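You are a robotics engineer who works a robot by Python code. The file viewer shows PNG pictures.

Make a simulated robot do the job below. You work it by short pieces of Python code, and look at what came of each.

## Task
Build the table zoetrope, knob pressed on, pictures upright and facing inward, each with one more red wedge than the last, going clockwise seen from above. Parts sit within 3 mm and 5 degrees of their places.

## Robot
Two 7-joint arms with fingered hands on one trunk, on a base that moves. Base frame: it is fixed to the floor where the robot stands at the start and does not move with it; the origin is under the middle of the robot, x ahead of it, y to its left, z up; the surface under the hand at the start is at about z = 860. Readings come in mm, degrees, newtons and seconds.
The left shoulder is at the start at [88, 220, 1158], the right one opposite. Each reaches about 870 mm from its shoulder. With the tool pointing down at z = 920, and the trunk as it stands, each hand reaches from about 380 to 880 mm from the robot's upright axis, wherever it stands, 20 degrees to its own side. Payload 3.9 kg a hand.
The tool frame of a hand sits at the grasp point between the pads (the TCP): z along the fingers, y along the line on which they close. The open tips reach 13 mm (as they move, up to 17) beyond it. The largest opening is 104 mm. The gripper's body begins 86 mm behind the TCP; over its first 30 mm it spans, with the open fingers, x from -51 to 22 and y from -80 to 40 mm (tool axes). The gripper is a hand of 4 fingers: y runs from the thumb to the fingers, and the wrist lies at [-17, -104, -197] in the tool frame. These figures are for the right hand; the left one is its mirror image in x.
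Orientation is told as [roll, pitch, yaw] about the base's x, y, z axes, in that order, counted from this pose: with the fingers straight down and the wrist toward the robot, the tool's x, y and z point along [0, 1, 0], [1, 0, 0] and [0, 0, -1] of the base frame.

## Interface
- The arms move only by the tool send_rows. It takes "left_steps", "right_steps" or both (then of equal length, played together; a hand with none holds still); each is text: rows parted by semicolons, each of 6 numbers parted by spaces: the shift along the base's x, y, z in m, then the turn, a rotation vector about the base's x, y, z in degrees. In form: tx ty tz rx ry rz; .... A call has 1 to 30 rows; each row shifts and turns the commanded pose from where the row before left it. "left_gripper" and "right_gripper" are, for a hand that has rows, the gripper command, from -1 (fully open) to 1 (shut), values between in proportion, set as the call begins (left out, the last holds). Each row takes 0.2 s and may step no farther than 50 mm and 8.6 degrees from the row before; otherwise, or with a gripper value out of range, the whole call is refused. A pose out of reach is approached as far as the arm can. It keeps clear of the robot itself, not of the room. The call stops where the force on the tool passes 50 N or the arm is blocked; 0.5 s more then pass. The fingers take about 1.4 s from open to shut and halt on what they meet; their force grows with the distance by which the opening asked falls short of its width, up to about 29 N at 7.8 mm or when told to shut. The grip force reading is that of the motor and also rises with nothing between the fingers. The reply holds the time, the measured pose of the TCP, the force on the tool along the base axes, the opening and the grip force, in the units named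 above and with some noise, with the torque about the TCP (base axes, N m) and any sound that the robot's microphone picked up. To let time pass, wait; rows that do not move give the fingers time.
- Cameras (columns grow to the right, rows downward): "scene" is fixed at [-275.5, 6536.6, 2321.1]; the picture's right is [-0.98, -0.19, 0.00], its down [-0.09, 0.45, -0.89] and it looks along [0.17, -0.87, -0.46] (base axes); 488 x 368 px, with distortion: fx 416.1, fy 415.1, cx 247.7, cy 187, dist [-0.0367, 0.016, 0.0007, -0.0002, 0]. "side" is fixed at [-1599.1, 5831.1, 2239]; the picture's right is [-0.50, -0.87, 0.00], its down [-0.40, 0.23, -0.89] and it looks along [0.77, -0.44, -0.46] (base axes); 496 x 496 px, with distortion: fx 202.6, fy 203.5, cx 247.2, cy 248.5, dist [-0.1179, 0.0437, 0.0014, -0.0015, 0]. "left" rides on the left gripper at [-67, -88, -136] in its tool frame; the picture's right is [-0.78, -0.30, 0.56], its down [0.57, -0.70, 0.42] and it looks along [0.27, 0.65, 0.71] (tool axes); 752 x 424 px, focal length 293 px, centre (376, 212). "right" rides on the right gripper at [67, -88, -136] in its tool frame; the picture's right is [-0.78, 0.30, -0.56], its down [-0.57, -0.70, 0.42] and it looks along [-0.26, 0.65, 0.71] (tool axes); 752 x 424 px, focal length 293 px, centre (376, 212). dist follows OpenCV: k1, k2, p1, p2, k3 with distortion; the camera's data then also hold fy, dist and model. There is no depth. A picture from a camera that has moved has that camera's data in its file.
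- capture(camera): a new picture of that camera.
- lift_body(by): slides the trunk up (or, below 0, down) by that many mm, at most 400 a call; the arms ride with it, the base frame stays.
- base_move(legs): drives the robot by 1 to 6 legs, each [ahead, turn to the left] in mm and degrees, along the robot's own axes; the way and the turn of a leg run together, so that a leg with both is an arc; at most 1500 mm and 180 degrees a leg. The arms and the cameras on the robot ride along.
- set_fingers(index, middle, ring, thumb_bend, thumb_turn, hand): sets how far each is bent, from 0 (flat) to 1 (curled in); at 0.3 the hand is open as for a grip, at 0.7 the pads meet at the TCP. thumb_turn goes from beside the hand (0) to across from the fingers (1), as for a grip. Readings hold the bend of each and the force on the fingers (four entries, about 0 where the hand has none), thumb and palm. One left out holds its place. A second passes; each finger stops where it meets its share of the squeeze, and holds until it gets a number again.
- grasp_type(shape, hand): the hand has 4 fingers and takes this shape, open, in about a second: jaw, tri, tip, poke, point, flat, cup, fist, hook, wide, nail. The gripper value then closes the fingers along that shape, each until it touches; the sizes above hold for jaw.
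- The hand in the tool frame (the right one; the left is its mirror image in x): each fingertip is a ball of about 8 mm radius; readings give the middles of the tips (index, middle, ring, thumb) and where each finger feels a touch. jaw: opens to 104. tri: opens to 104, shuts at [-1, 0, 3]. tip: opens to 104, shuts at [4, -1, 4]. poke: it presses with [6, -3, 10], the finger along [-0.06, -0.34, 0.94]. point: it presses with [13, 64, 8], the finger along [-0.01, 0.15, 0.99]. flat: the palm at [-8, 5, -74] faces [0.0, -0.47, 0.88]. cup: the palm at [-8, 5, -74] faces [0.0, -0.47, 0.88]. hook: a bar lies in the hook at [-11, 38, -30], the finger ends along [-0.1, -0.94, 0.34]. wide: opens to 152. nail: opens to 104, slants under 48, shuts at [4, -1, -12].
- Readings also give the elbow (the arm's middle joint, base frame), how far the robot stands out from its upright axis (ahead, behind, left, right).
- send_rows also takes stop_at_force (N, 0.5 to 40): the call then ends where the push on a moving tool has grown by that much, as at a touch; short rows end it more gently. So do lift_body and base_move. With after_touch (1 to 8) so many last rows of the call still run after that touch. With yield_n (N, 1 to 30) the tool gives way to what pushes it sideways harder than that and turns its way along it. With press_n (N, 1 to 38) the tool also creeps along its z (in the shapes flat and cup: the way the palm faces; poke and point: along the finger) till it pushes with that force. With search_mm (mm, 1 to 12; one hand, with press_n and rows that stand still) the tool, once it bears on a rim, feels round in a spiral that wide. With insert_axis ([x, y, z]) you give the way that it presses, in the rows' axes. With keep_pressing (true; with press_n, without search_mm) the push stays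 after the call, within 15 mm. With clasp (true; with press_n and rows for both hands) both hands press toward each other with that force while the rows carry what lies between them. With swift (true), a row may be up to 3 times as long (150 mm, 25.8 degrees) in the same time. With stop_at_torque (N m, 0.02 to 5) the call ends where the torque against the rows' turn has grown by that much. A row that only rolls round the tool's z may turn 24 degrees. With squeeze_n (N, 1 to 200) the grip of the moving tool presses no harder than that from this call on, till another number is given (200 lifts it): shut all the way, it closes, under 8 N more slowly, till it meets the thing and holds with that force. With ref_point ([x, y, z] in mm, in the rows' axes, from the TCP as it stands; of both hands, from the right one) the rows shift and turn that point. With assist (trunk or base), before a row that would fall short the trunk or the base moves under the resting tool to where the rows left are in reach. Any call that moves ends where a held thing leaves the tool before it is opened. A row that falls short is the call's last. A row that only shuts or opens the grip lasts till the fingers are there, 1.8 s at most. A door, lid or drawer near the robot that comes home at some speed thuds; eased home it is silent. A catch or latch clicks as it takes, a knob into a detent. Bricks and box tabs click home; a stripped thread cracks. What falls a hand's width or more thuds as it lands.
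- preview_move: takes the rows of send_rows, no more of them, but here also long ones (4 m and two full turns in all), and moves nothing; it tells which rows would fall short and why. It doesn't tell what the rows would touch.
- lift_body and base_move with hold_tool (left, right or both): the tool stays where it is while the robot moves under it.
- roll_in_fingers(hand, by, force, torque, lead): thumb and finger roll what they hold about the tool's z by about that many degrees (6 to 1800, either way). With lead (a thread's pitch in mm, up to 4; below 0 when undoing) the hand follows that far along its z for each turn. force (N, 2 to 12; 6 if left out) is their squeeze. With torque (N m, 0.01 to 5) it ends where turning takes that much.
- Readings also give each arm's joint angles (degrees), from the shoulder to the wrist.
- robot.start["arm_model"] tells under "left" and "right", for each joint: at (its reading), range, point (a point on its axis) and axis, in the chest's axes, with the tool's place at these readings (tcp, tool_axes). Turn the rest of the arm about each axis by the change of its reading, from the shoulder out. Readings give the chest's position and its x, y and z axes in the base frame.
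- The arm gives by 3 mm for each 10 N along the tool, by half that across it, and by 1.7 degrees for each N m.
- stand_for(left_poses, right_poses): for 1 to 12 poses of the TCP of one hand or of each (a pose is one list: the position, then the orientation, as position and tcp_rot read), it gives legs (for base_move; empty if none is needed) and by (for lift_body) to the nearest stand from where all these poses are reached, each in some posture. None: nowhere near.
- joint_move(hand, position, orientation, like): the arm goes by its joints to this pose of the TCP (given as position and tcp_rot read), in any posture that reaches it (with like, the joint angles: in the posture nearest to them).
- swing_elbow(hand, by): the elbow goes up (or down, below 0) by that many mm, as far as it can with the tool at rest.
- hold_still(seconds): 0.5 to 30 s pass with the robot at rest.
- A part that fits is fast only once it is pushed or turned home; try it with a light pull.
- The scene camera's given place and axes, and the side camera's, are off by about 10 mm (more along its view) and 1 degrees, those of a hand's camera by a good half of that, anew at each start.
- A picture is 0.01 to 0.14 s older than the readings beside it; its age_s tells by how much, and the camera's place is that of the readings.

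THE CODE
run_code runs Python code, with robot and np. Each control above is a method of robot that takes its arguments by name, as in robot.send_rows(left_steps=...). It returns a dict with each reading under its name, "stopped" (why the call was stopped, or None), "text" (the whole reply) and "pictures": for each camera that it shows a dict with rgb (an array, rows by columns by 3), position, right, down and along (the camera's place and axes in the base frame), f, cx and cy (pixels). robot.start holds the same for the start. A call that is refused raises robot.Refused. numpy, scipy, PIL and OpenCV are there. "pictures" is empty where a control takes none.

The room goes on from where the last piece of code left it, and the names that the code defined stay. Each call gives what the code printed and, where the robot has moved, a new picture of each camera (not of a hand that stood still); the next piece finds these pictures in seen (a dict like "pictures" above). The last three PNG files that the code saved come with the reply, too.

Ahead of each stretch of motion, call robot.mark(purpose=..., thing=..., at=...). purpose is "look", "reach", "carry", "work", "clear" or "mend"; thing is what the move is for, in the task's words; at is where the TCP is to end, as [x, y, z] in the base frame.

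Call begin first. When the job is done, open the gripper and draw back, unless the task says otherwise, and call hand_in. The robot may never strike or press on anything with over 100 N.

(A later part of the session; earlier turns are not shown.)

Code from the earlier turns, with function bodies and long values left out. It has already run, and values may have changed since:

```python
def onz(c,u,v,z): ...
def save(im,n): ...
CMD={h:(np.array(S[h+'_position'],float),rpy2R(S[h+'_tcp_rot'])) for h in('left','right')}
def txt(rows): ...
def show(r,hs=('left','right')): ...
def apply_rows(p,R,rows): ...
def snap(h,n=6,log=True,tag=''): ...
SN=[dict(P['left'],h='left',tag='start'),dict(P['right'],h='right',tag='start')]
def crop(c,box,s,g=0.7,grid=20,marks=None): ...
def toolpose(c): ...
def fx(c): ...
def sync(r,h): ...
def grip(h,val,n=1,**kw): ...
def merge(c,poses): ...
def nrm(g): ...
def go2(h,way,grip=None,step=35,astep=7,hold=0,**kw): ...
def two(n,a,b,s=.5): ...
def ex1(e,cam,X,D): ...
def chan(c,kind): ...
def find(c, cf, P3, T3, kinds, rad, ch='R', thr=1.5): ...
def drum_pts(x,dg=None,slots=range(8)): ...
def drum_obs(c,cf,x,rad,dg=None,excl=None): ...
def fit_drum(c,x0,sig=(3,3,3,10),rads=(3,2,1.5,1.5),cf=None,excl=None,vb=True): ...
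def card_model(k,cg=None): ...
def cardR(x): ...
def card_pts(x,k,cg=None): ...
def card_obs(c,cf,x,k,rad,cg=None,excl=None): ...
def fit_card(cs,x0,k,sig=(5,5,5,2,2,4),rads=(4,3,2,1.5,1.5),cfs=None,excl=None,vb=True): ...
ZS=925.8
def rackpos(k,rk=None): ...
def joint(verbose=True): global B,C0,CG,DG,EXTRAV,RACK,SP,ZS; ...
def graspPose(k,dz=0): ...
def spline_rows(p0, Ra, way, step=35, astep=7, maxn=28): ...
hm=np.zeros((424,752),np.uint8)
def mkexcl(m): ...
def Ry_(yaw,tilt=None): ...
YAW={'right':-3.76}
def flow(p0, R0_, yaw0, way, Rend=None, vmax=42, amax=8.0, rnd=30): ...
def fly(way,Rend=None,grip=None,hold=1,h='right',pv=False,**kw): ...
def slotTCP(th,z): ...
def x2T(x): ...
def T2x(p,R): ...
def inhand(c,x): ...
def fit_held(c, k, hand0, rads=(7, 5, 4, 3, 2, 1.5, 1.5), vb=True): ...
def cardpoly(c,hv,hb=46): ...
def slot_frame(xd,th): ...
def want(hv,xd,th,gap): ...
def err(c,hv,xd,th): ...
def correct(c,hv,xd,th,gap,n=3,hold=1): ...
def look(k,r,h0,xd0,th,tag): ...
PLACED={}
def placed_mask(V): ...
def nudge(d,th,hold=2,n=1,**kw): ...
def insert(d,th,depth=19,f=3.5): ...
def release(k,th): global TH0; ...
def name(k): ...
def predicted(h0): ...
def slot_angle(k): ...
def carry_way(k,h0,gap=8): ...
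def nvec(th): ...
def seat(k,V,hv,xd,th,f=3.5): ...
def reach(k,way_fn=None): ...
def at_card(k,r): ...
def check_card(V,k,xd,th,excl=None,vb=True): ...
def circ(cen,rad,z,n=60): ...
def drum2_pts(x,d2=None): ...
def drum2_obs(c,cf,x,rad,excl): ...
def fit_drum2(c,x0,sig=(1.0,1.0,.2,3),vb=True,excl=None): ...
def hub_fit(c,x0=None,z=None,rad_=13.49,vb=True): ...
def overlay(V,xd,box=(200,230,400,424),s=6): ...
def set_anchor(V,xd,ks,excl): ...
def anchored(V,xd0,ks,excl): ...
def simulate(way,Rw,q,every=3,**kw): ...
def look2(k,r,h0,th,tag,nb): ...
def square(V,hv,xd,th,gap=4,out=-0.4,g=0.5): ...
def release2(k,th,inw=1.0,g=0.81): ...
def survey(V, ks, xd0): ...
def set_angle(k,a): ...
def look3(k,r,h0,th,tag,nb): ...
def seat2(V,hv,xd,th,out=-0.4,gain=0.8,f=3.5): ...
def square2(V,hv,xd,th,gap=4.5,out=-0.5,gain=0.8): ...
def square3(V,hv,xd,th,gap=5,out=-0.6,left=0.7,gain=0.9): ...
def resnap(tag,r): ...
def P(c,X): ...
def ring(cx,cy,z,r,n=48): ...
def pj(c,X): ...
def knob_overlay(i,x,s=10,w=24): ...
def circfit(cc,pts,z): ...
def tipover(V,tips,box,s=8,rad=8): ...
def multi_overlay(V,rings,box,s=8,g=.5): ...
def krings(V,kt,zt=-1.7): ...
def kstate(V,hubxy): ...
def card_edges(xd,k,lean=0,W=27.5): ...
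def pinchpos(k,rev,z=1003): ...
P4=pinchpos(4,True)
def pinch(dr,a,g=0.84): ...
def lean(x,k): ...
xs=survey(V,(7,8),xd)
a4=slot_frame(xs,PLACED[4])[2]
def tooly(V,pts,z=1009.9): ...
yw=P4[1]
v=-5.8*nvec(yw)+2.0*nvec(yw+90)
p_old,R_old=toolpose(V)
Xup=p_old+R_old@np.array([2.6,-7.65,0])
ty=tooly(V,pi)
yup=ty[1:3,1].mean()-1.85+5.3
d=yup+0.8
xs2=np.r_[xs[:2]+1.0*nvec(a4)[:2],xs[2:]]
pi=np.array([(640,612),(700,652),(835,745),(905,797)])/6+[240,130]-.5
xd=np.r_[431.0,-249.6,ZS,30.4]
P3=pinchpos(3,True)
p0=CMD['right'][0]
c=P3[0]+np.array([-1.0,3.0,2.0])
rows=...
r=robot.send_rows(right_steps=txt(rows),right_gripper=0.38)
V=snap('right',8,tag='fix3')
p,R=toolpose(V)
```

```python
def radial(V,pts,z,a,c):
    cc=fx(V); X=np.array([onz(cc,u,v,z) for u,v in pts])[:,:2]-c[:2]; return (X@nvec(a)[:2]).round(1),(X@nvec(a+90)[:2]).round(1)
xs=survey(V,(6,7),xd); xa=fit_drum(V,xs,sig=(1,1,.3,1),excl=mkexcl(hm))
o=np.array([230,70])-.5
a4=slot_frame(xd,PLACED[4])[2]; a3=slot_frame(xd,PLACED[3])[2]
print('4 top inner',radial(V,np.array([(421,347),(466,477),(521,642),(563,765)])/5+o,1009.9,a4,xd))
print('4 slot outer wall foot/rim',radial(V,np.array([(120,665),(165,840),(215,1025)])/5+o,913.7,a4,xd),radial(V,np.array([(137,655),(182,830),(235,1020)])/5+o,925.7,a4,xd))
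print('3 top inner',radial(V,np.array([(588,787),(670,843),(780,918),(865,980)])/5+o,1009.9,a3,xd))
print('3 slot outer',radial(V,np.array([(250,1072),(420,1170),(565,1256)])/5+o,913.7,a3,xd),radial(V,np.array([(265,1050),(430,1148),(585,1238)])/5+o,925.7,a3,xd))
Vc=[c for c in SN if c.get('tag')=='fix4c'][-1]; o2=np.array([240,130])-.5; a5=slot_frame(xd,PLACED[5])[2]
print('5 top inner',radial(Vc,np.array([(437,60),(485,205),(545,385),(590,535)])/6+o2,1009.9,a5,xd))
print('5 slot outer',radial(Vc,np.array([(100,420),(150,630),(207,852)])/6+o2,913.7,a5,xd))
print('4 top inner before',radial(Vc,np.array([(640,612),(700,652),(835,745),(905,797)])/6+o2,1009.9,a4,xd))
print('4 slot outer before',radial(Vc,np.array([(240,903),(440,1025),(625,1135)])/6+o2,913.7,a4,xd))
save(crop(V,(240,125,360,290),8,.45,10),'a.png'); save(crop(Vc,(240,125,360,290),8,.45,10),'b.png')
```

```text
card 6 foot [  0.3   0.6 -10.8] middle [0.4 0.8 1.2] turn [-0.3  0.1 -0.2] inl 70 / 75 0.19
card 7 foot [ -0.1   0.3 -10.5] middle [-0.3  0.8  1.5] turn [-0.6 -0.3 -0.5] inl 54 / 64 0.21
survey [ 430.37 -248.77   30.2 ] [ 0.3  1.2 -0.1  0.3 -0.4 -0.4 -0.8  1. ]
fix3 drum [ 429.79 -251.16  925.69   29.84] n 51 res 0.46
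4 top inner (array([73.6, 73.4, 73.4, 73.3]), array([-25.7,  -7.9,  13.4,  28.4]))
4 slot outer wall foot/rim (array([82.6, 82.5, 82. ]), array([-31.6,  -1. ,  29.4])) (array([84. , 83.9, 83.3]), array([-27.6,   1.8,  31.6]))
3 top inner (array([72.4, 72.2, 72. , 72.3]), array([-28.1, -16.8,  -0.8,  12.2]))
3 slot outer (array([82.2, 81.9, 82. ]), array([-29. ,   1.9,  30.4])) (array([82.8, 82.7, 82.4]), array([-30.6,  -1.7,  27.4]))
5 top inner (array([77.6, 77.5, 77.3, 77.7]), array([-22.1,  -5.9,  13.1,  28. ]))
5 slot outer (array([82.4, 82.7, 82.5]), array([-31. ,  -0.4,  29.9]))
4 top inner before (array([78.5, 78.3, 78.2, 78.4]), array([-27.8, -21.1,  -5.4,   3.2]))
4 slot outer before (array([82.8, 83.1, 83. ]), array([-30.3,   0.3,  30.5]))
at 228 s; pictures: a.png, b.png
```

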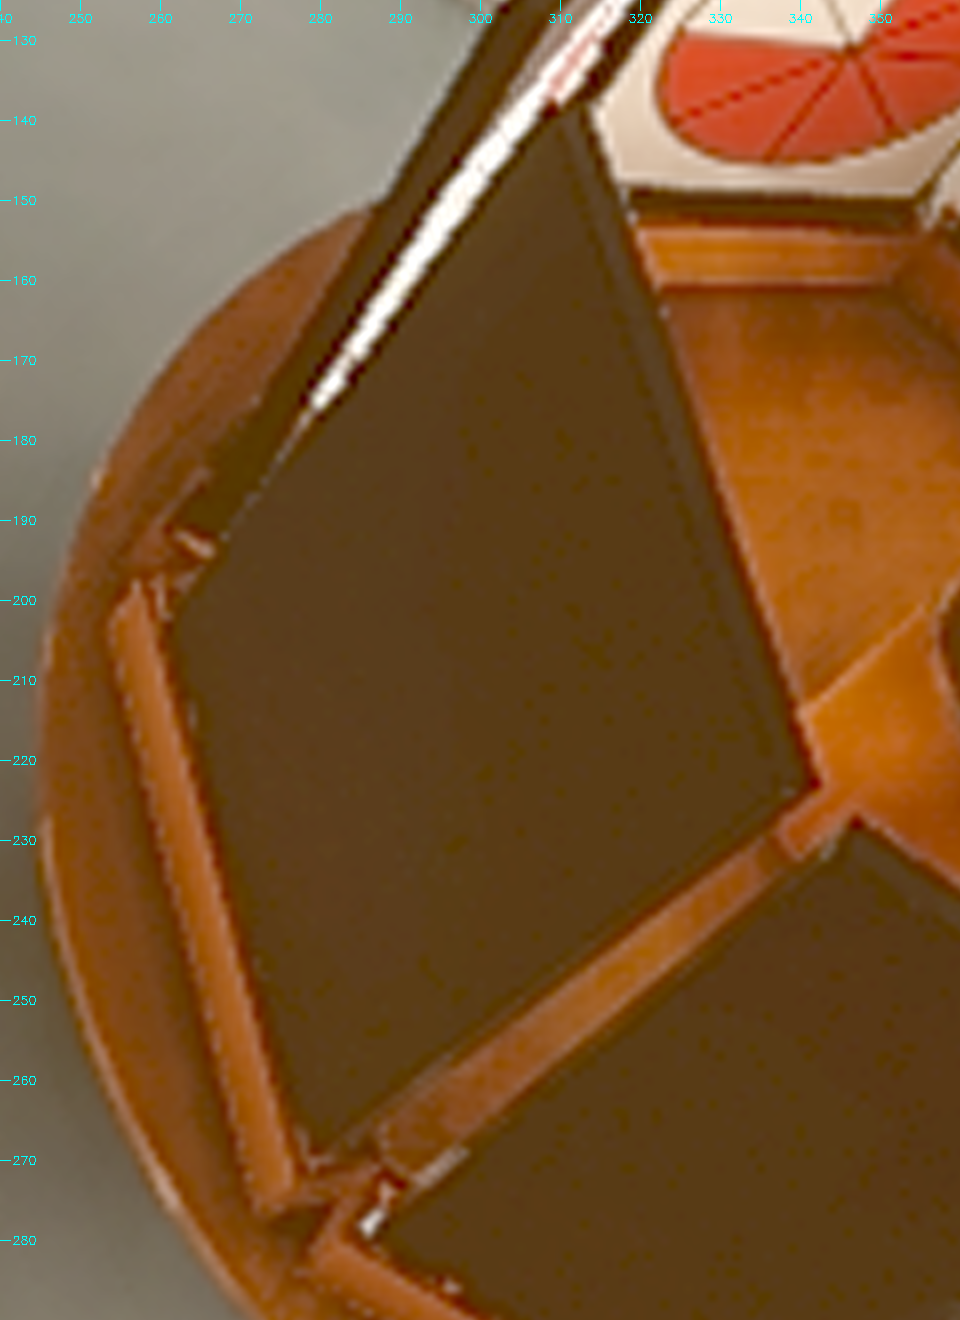

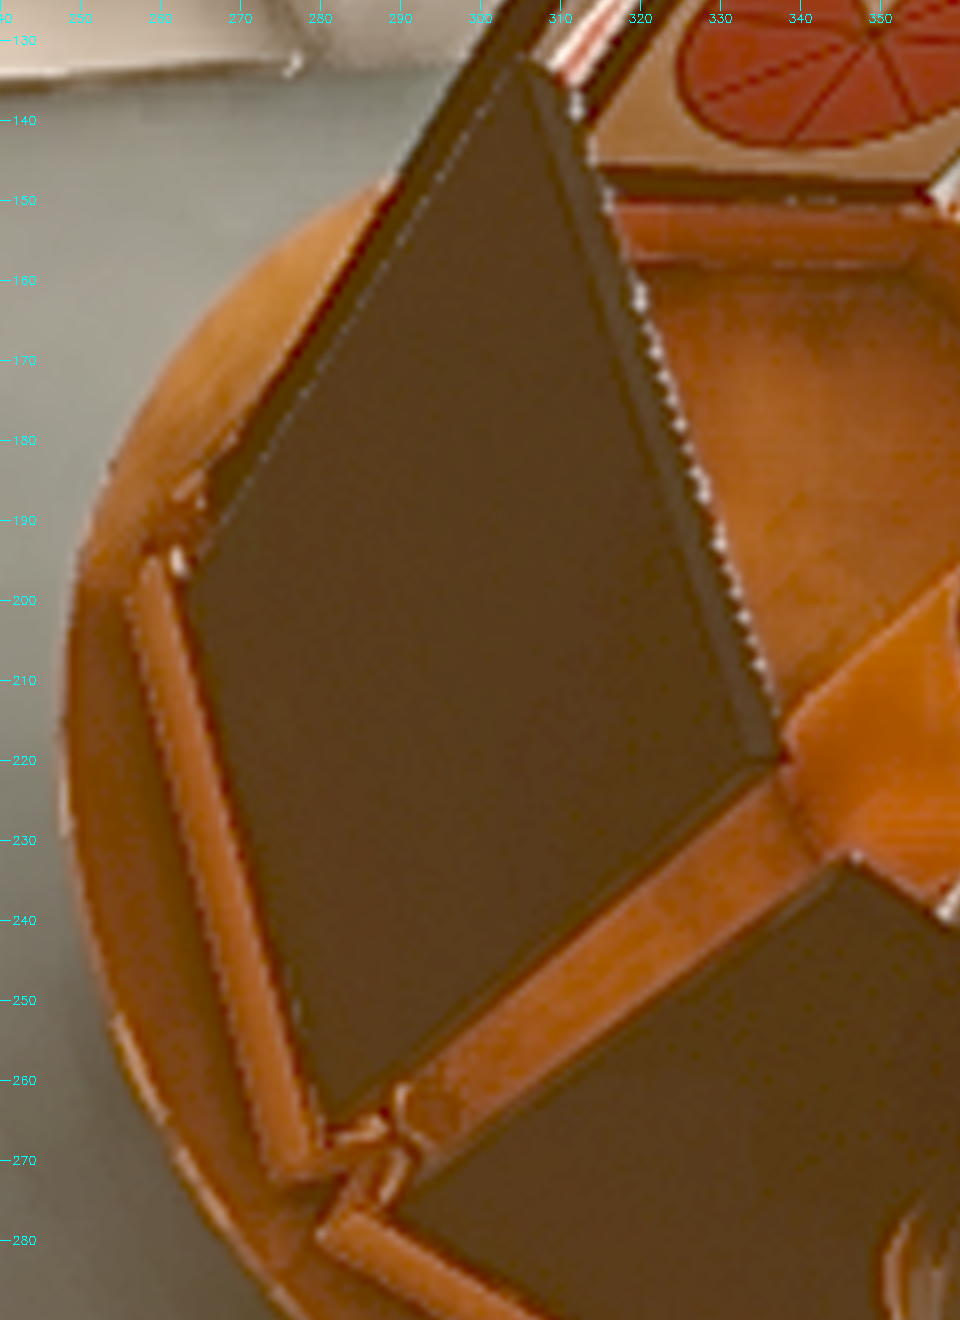

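```python
r=pinch(1.4,a3,g=0.855)
V=snap('right',8,tag='fix3b'); merge(V,[r['right_position']]); p,R=toolpose(V); print('TCP radial',(p[:2]-xd[:2])@nvec(a3)[:2])
save(multi_overlay(V,[(card_edges(xd,k),(0,255,0)) for k in (3,4)]+[(ring(xd[0],xd[1],951.5,13.6),(0,255,255))],(240,125,420,335),6,.45),'a.png')
```

```text
t 229.9 stopped None
right [412.3, -324.8, 1003.5] [0.1, 0.1, 75.3] F [0.5, 0.8, 0.2] T [0.03, -0.02, 0.05] open 8.4 gf 4.9 q [18.6, 87.6, -60.1, 95.1, -43.7, 41.4, 80.1]
[[7.6, 9.4, 3.1], [-10.6, 10.1, 3.1], [-29.9, -6.9, -57.3], [0.7, -6.4, 1.3]] [2.0, 2.1, 0.0, 0.0, 3.9, 0.0]
TCP radial 77.49542899079827
at 230 s; pictures: scene, right, side, a.png
```

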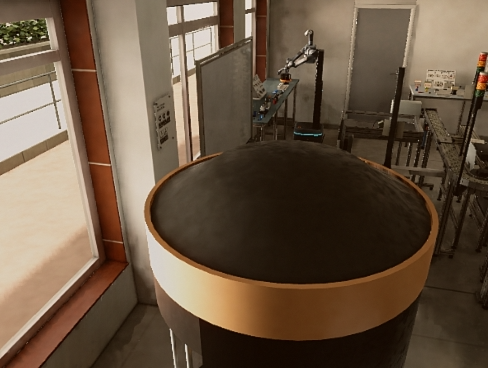

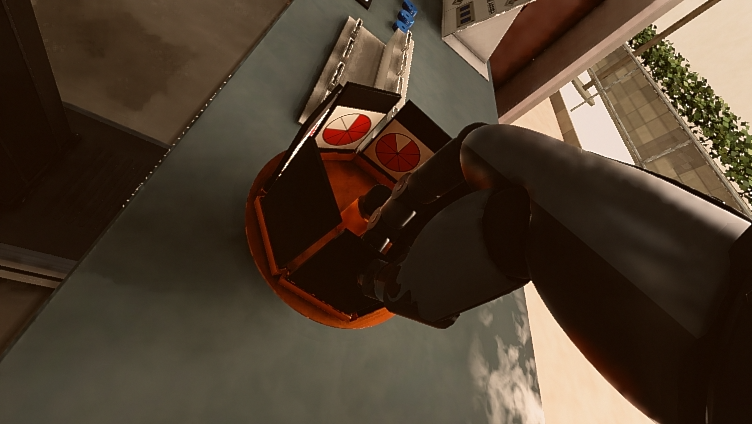

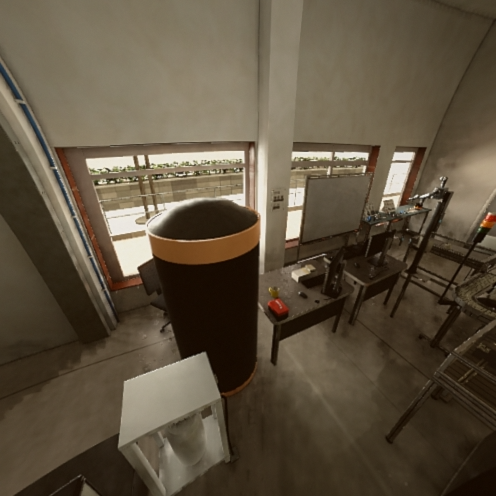

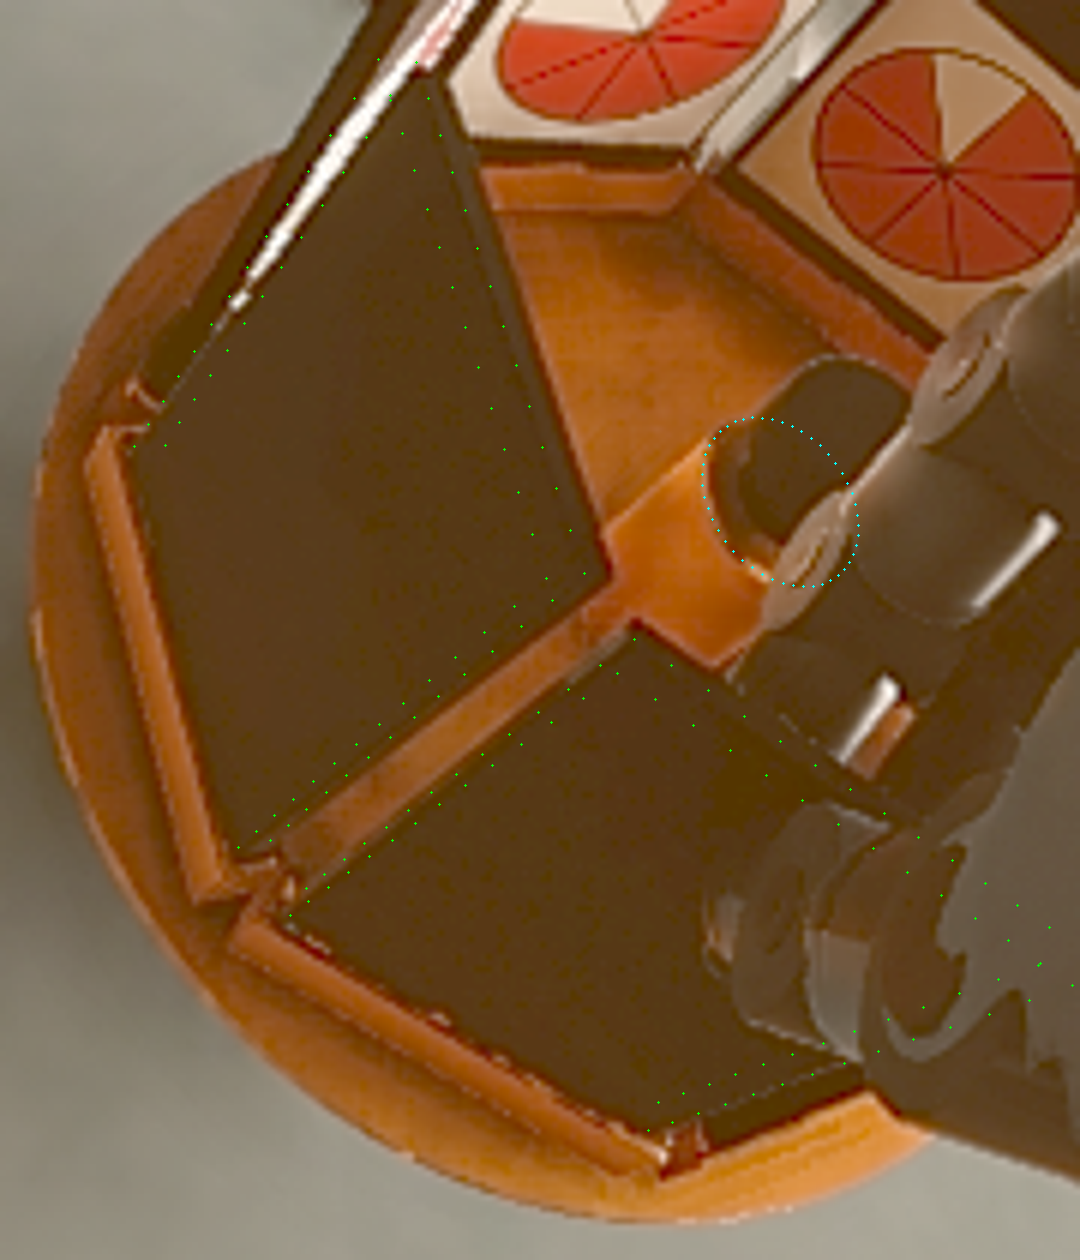

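```python
o2=np.array([240,125])-.5
t3=radial(V,np.array([(636,619),(712,668),(850,772)])/6+o2,1009.9,a3,xd); s3=radial(V,np.array([(231,947),(440,1070),(620,1175)])/6+o2,913.7,a3,xd)
t4=radial(V,np.array([(443,75),(495,215),(560,410),(612,572)])/6+o2,1009.9,a4,xd); s4=radial(V,np.array([(85,460),(140,680),(197,900)])/6+o2,913.7,a4,xd)
print(t3,s3,t4,s4)
```

```text
(array([74.3, 73.9, 74.6]), array([-28.2, -19.7,  -2.9])) (array([82.7, 82.7, 82.6]), array([-30. ,   1.8,  31.2])) (array([73.8, 73.2, 73.2, 73.4]), array([-26.1, -10. ,  11.2,  27.8])) (array([82.5, 82.5, 82.3]), array([-31.7,   0.5,  30.5]))
at 230 s; pictures: none, as the robot has not moved
```

```python
r=nudge([2.6,0,0],a3,hold=2,n=2); print(r['right_fingertips'],r['right_finger forces'])
V=snap('right',8,tag='fix3c'); merge(V,[r['right_position']]); p,R=toolpose(V); print('TCP radial',(p[:2]-xd[:2])@nvec(a3)[:2])
save(multi_overlay(V,[(card_edges(xd,k),(0,255,0)) for k in (3,4)]+[(ring(xd[0],xd[1],951.5,13.6),(0,255,255))],(240,125,420,335),6,.45),'a.png')
```

```text
t 231.0 stopped None
right [412.2, -327.9, 1003.4] [0.1, 0.1, 75.3] F [0.6, -0.2, -0.3] T [0.01, 0.01, 0.0] open 4.1 gf 0.8 q [18.2, 87.9, -59.9, 94.9, -43.2, 41.7, 79.5]
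[[8.3, 10.8, 3.7], [-11.2, 10.2, 4.2], [-29.9, -6.9, -57.3], [-0.4, -10.8, 0.9]] [0.1, 0.2, 0.1, 0.0, 0.5, 0.0]
TCP radial 80.81849208173605
at 231 s; pictures: scene, right, side, a.png
```

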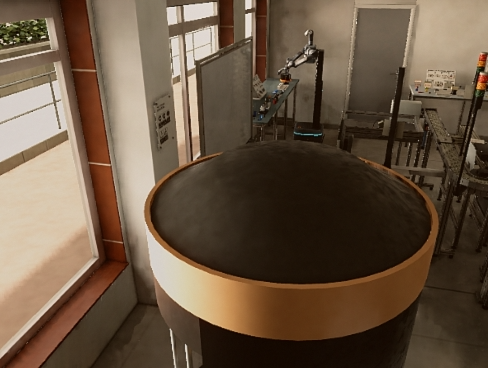

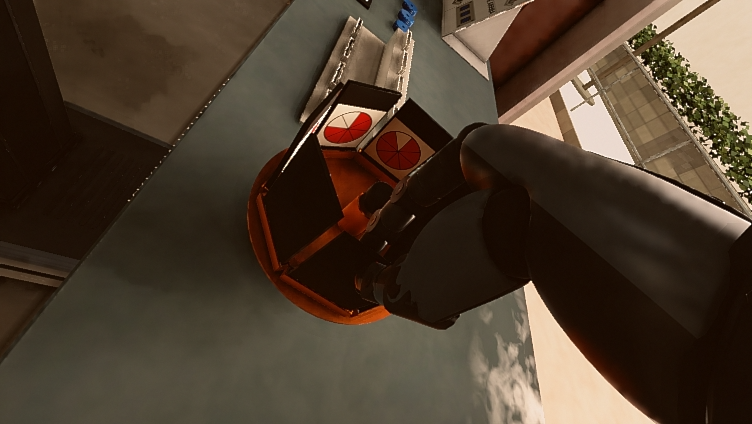

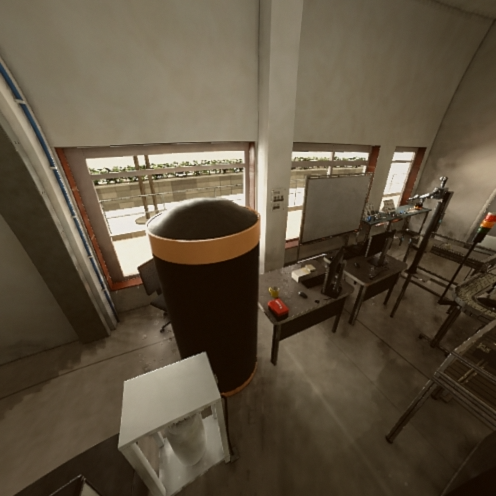

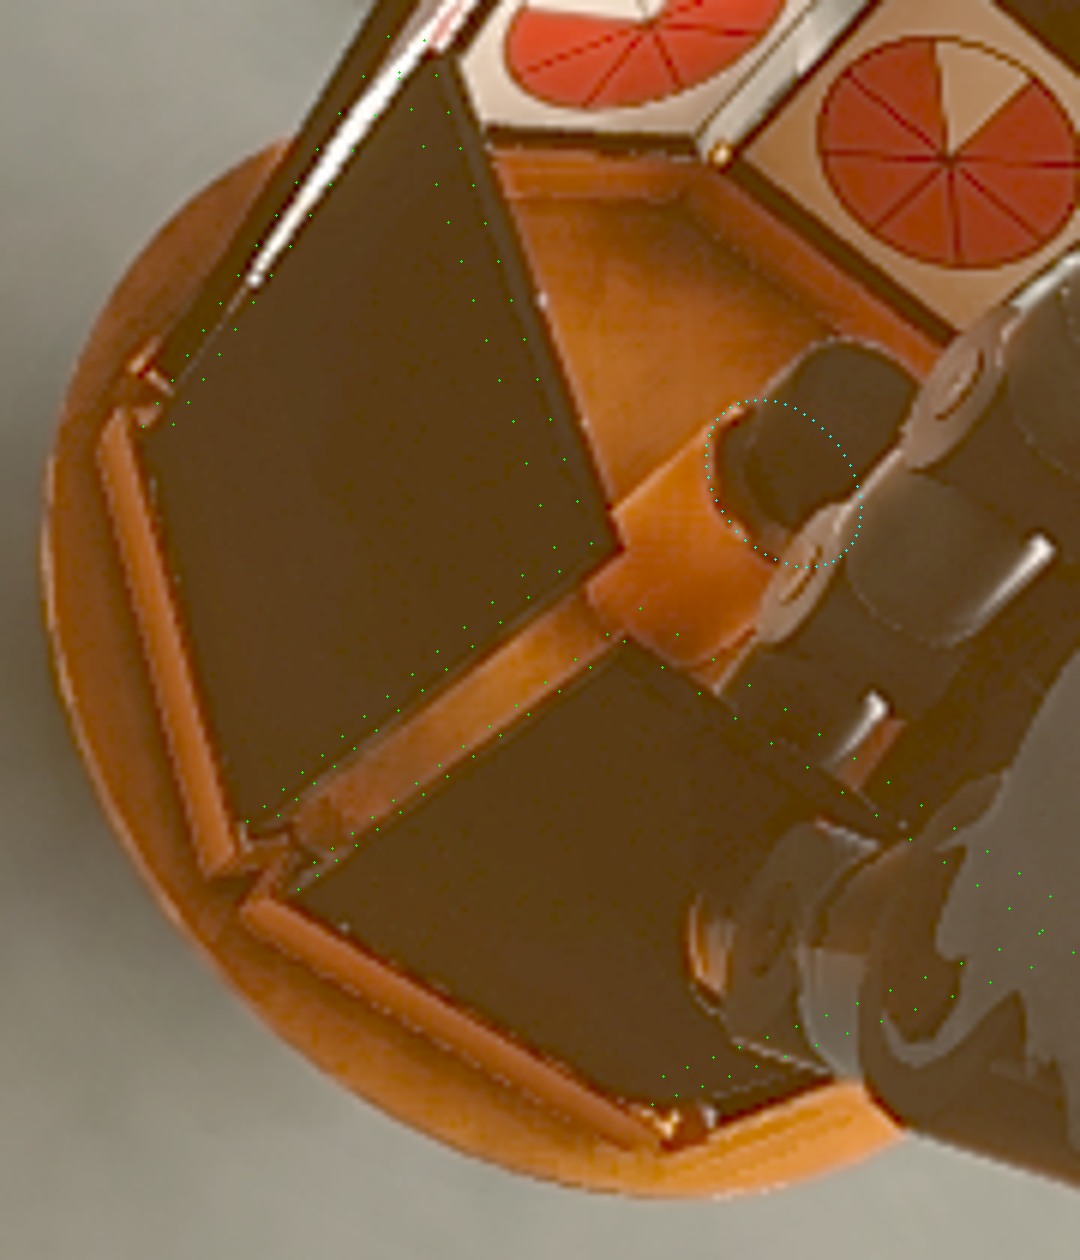

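```python
t3=radial(V,np.array([(627,640),(715,693),(850,787)])/6+o2,1009.9,a3,xd); s3=radial(V,np.array([(240,920),(450,1043),(630,1147)])/6+o2,913.7,a3,xd); print(t3,s3)
dd=s3[0].mean()-t3[0].mean()-5.0; print('to go outward',dd)
robot.mark(purpose='clear',thing=name(3),at=[412.0,-326.0,1050.0])
rows=[np.r_[np.clip(dd*0.5,-1.2,1.2)*nvec(a3)/1000,0,0,0]]+[np.zeros(6)]*3
r=robot.send_rows(right_steps=txt(rows),right_gripper=0.45); CMD['right']=apply_rows(*CMD['right'],rows); show(r,('right',)); print(r['right_fingertips'],r['right_finger forces'])
V=snap('right',8,tag='fix3d'); merge(V,[r['right_position']]); p,R=toolpose(V); print('TCP radial',(p[:2]-xd[:2])@nvec(a3)[:2])
save(multi_overlay(V,[(card_edges(xd,k),(0,255,0)) for k in (3,4)]+[(ring(xd[0],xd[1],951.5,13.6),(0,255,255))],(240,125,420,335),6,.45),'a.png')
```

```text
(array([80. , 79.3, 79.3]), array([-27.4, -17.7,  -1.6])) (array([82.5, 82.3, 81.9]), array([-30. ,   2.2,  31.8]))
to go outward -2.3000000000000114
t 232.1 stopped None
right [411.6, -325.8, 1003.4] [0.1, 0.1, 75.3] F [0.2, -0.2, -0.4] T [-0.01, 0.0, 0.0] open 26.7 gf 0.1 q [18.3, 87.7, -59.9, 95.0, -43.4, 41.5, 79.6]
[[9.0, 22.1, 3.0], [-10.9, 22.4, 4.3], [-30.1, -7.4, -54.3], [-0.5, -22.9, 2.5]] [0.1, 0.1, 0.0, 0.0, 0.1, 0.0]
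TCP radial 79.44137852875863
at 232 s; pictures: scene, right, side, a.png
```

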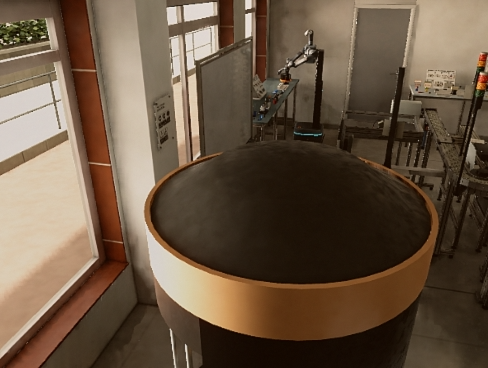

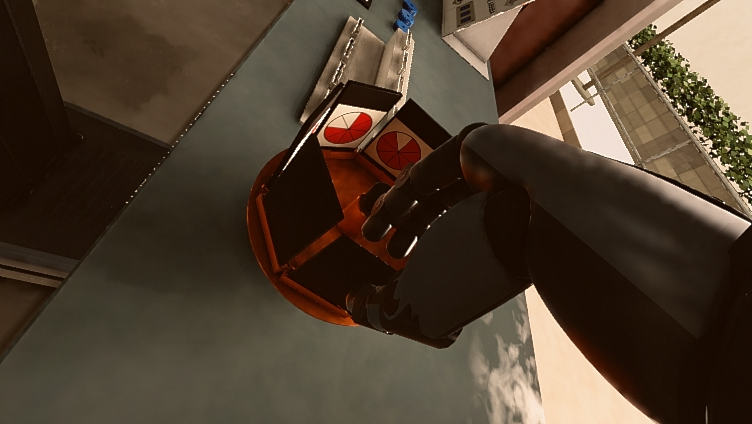

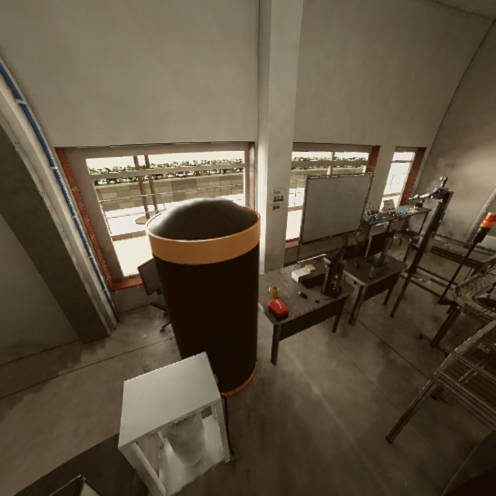

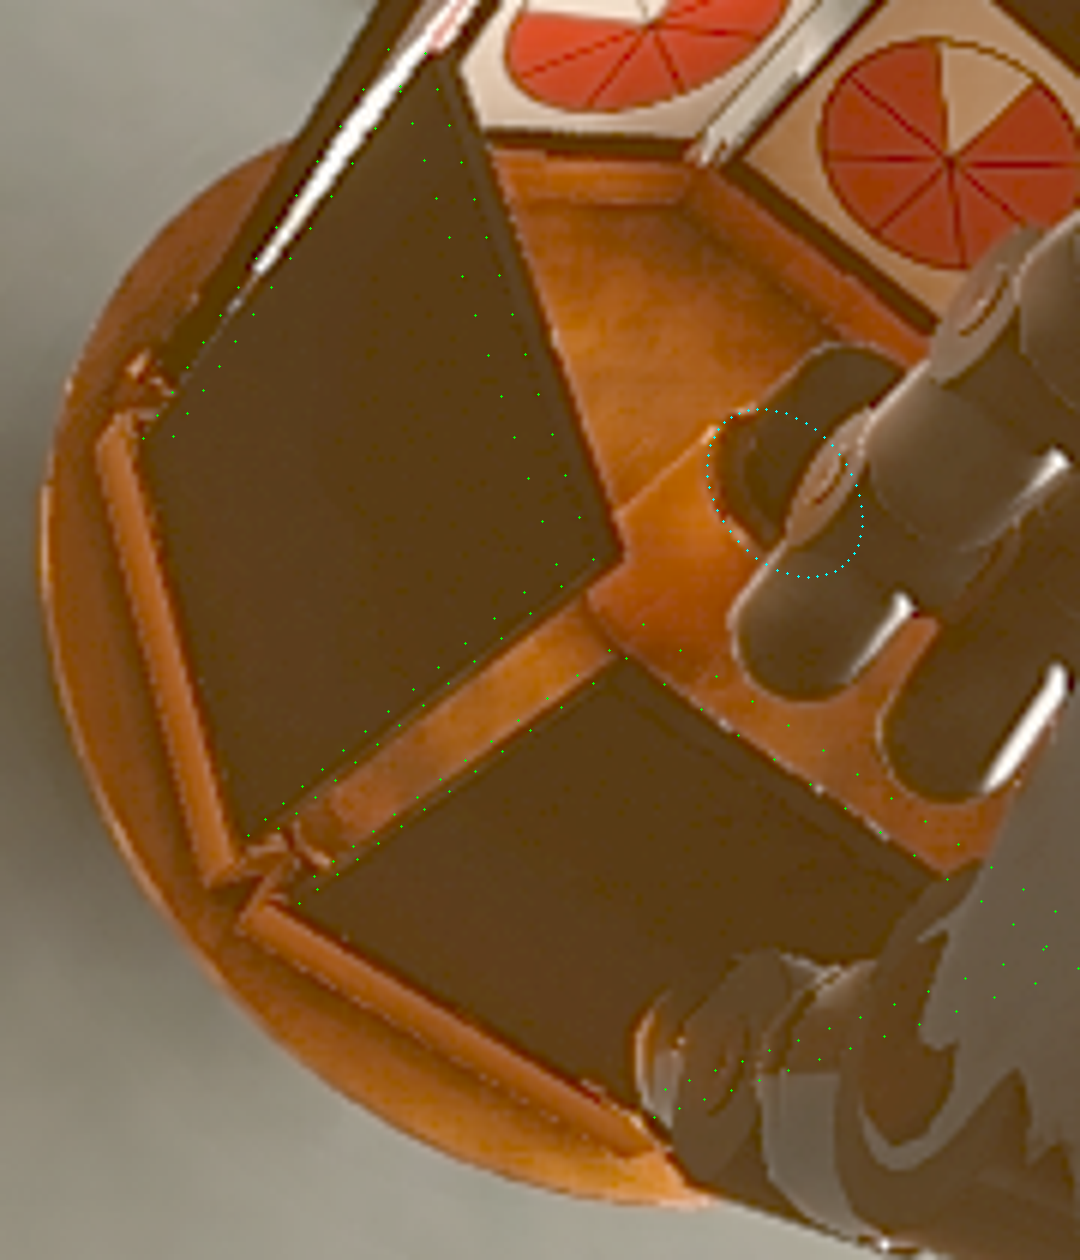

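```python
t3=radial(V,np.array([(622,655),(725,724),(820,790),(945,877)])/6+o2,1009.9,a3,xd); s3=radial(V,np.array([(240,927),(440,1047),(625,1158)])/6+o2,913.7,a3,xd); print('3 now',t3,s3)
Vf=[c for c in SN if c.get('tag')=='fix4'][-1]; o3=np.array([240,130])-.5
print('4 leaning out',radial(Vf,np.array([(568,688),(650,741),(760,818),(870,898)])/6+o3,1009.9,a4,xd),radial(Vf,np.array([(195,940),(400,1065),(595,1178)])/6+o3,913.7,a4,xd))
Vg=[c for c in SN if c.get('tag')=='fix4b'][-1]; o4=np.array([300,200])-.5
print('4 free after thumb',radial(Vg,np.array([(430,259),(560,347),(760,489),(865,566)])/9+o4,1009.9,a4,xd),radial(Vg,np.array([(0,822),(200,945),(400,1060)])/9+o4,913.7,a4,xd))
print('4 now',radial(V,np.array([(452,60),(505,200),(570,395),(624,550)])/6+o2,1009.9,a4,xd),radial(V,np.array([(95,445),(150,660),(207,885)])/6+o2,913.7,a4,xd))
V2=snap('right',8,tag='fix3e'); merge(V2,[r['right_position']])
save(np.hstack([np.array(crop(V,(320,200,410,290),7,.45,10)),np.array(crop(V2,(320,200,410,290),7,.45,10))]),'a.png')
```

```text
3 now (array([80.3, 80.1, 80.2, 80.3]), array([-28.1, -16.5,  -5.3,  10.1])) (array([81.8, 82. , 82.2]), array([-30.5,   0.3,  30.8]))
4 leaning out (array([82.4, 82.1, 82.2, 82.6]), array([-28. , -19.4,  -7.2,   5.6])) (array([82.8, 83. , 82.7]), array([-30.1,   0.4,  31.3]))
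4 free after thumb (array([77.8, 77.5, 77.6, 77.7]), array([-28.9, -19.1,  -3.1,   5.7])) (array([83.6, 83.8, 83.4]), array([-13.6,   7.5,  29.4]))
4 now (array([73.5, 72.9, 73. , 72.8]), array([-26.8, -10.5,  10.9,  27. ])) (array([82.1, 82.1, 82.1]), array([-32.6,  -0.9,  30.1]))
at 232 s; pictures: a.png
```

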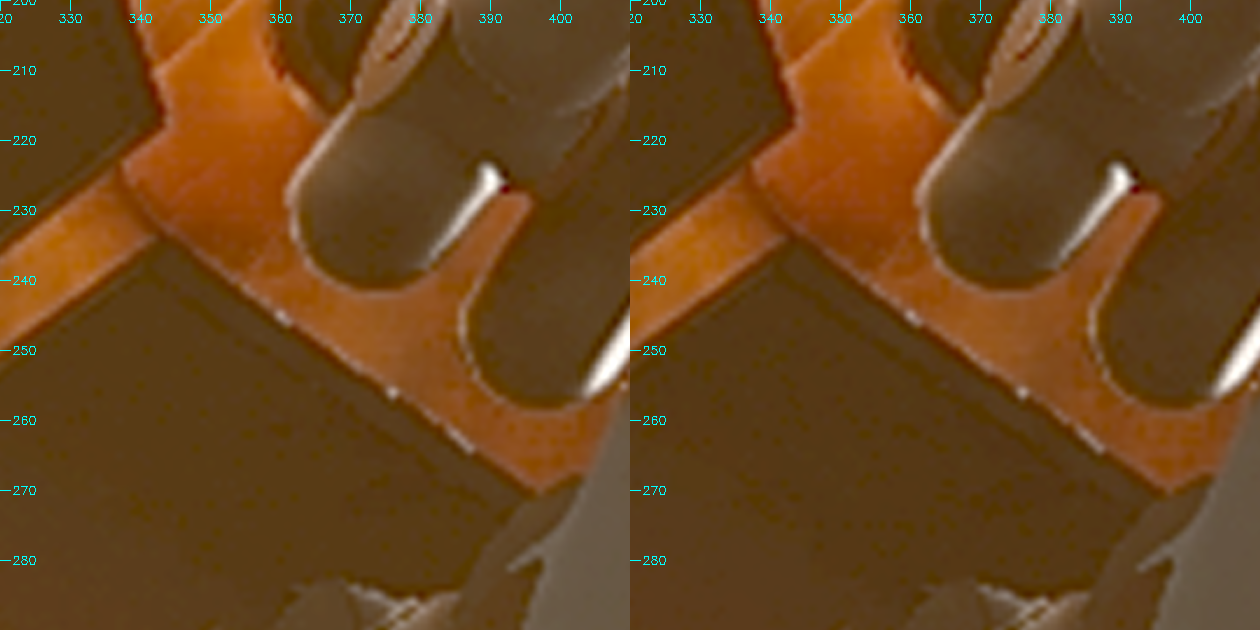

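```python
robot.mark(purpose='mend',thing=name(3),at=[412.0,-325.0,1003.0])
r=pinch(-1.2,a3,g=0.855)
V=snap('right',8,tag='fix3f'); merge(V,[r['right_position']]); p,R=toolpose(V); print('TCP radial',(p[:2]-xd[:2])@nvec(a3)[:2])
from scipy.ndimage import map_coordinates
def prof(V,a,z,rs,lat):
    cc=fx(V); im=np.asarray(V['rgb']).astype(float); out=[]
    for rr in rs:
        X=np.array([np.r_[xd[:2],z]+rr*nvec(a)+l*nvec(a+90) for l in lat]); uv=pj(cc,X)
        out.append(np.mean(map_coordinates(im[...,0],[uv[:,1],uv[:,0]],order=1)))
    return np.array(out)
def edges(V,a,lat=np.linspace(-26,-19,12),lat2=np.linspace(-24,20,30)):
    rs=np.arange(68,86,.1); f=prof(V,a,1009.9,rs,lat); g=np.gradient(f); t=rs[np.argmin(g)]
    rs2=np.arange(78,87,.1); f2=prof(V,a,913.7,rs2,lat2); g2=np.gradient(f2); s_=rs2[np.argmin(g2)]
    return round(t,2),round(s_,2),round(s_-t,2)
for tg,a in [('fix4',a4),('fix4b',a4),('fix4c',a4),('fix3',a3),('fix3b',a3),('fix3c',a3),('fix3d',a3),('fix3f',a3)]:
    print(tg,edges([c for c in SN if c.get('tag')==tg][-1],a))
save(multi_overlay(V,[(card_edges(xd,k),(0,255,0)) for k in (3,4)]+[(ring(xd[0],xd[1],951.5,13.6),(0,255,255))],(240,125,420,335),6,.45),'a.png')
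```

```text
t 233.5 stopped None
right [413.0, -324.4, 1001.4] [0.1, 0.1, 75.3] F [1.2, 0.0, 0.4] T [-0.01, 0.02, 0.01] open 9.7 gf 10.3 q [18.4, 87.7, -60.0, 95.2, -43.6, 41.3, 79.9]
[[7.5, 10.1, 2.6], [-11.6, 9.3, 2.7], [-30.6, -7.9, -57.5], [1.1, -8.3, 1.0]] [0.7, 1.6, 0.0, 0.0, 2.4, 0.0]
TCP radial 77.53394200749175
fix4 (np.float64(82.7), np.float64(82.8), np.float64(0.1))
fix4b (np.float64(78.0), np.float64(83.6), np.float64(5.6))
fix4c (np.float64(78.4), np.float64(83.1), np.float64(4.7))
fix3 (np.float64(72.4), np.float64(83.1), np.float64(10.7))
fix3b (np.float64(74.1), np.float64(83.3), np.float64(9.2))
fix3c (np.float64(79.3), np.float64(83.2), np.float64(3.9))
fix3d (np.float64(80.2), np.float64(82.6), np.float64(2.4))
fix3f (np.float64(75.7), np.float64(83.1), np.float64(7.4))
at 233 s; pictures: scene, right, side, a.png
```

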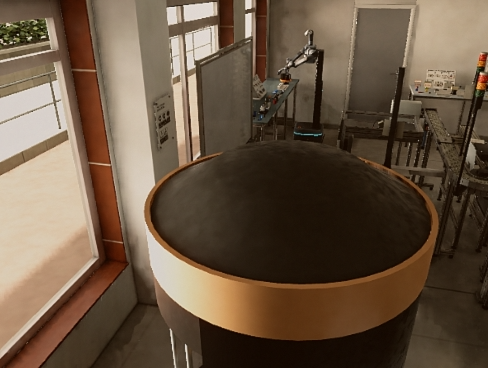

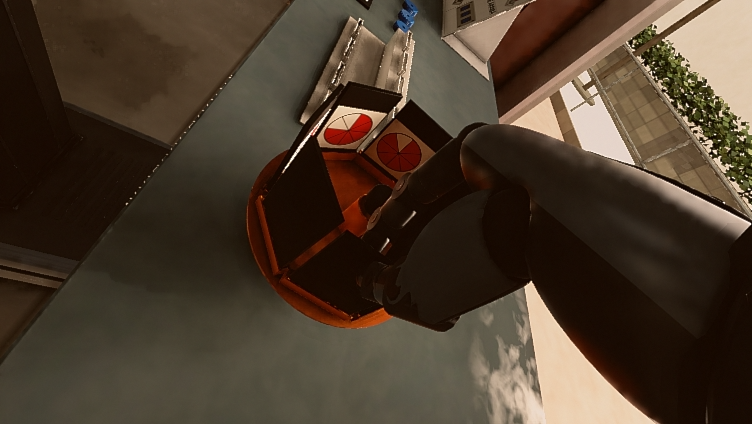

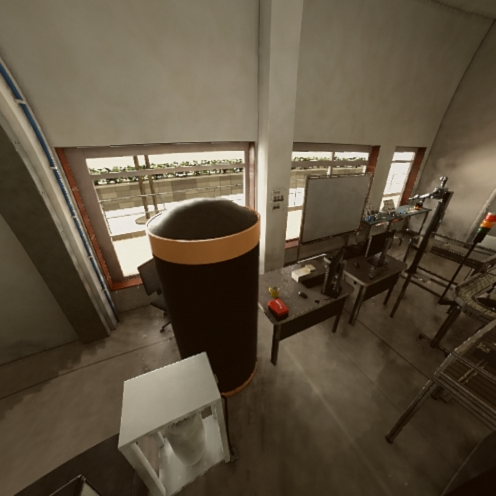

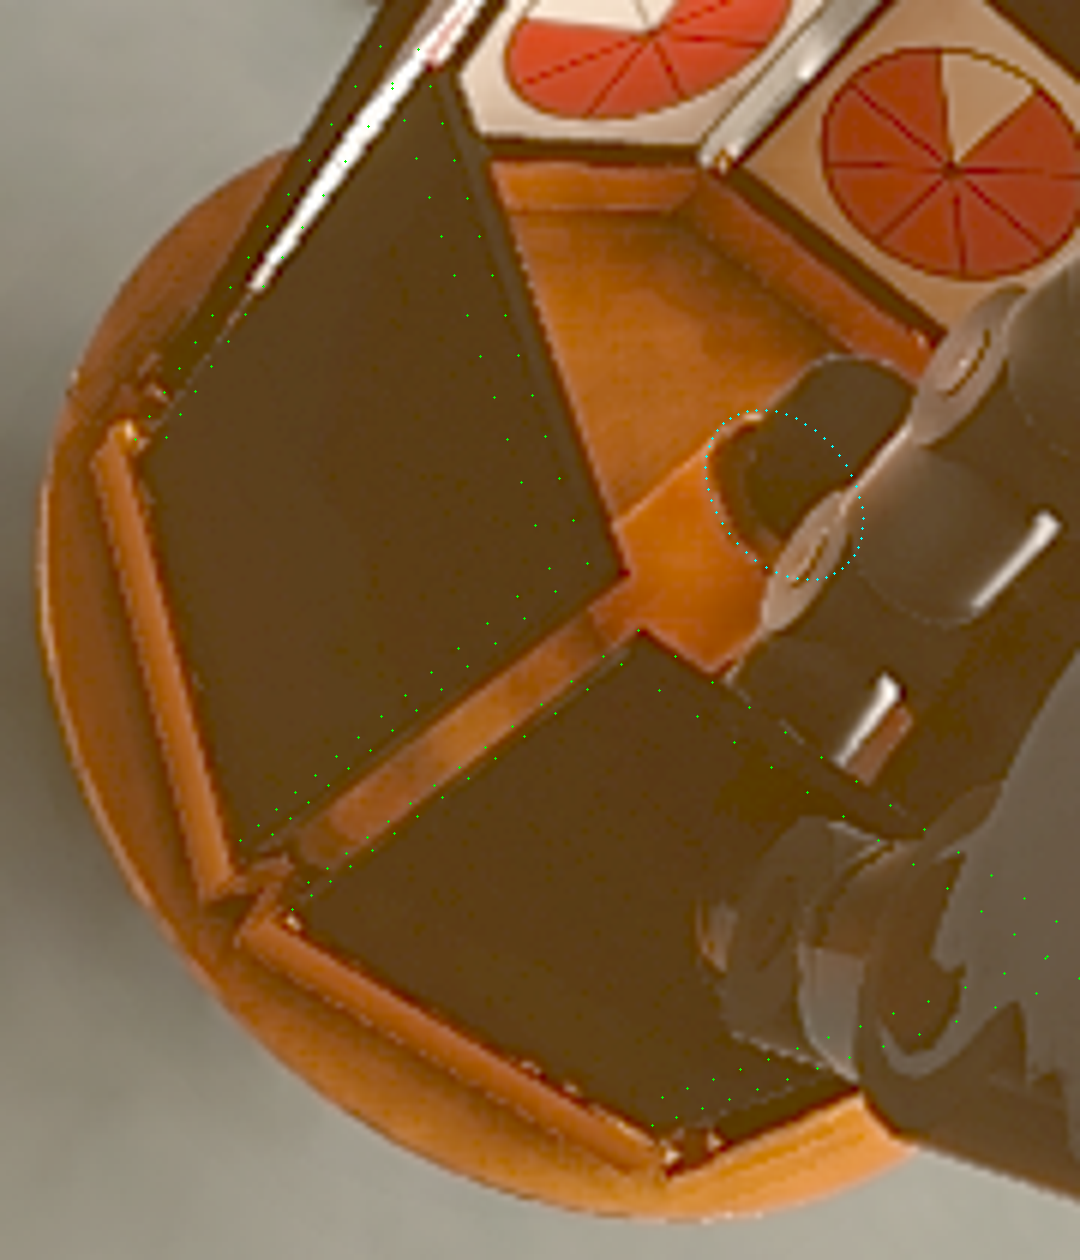

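```python
r=nudge([1.3,0,0],a3,hold=2,n=1); print(r['right_fingertips'],r['right_finger forces'])
V=snap('right',8,tag='fix3g'); merge(V,[r['right_position']]); e=edges(V,a3); print(e,'TCP radial',(toolpose(V)[0][:2]-xd[:2])@nvec(a3)[:2])
if 4.7<=e[2]<=6.6:
    r=grip('right',0.45,3)
    V=snap('right',8,tag='fix3h'); merge(V,[r['right_position']]); print(edges(V,a3))
save(multi_overlay(V,[(card_edges(xd,k),(0,255,0)) for k in (3,4)]+[(ring(xd[0],xd[1],951.5,13.6),(0,255,255))],(240,125,420,335),6,.45),'a.png')
```

```text
t 234.6 stopped None
right [412.7, -325.7, 1003.3] [0.1, 0.1, 75.3] F [0.2, -0.4, 0.5] T [0.03, 0.01, 0.03] open 6.7 gf 1.2 q [18.3, 87.7, -60.0, 95.1, -43.5, 41.4, 79.8]
[[8.1, 11.1, 4.2], [-11.1, 8.6, 3.6], [-30.9, -6.9, -58.9], [0.4, -10.5, 2.4]] [0.0, 0.3, 0.1, 0.1, 0.3, 0.0]
(np.float64(75.7), np.float64(82.4), np.float64(6.7)) TCP radial 78.23417904820225
at 235 s; pictures: scene, right, side, a.png
```

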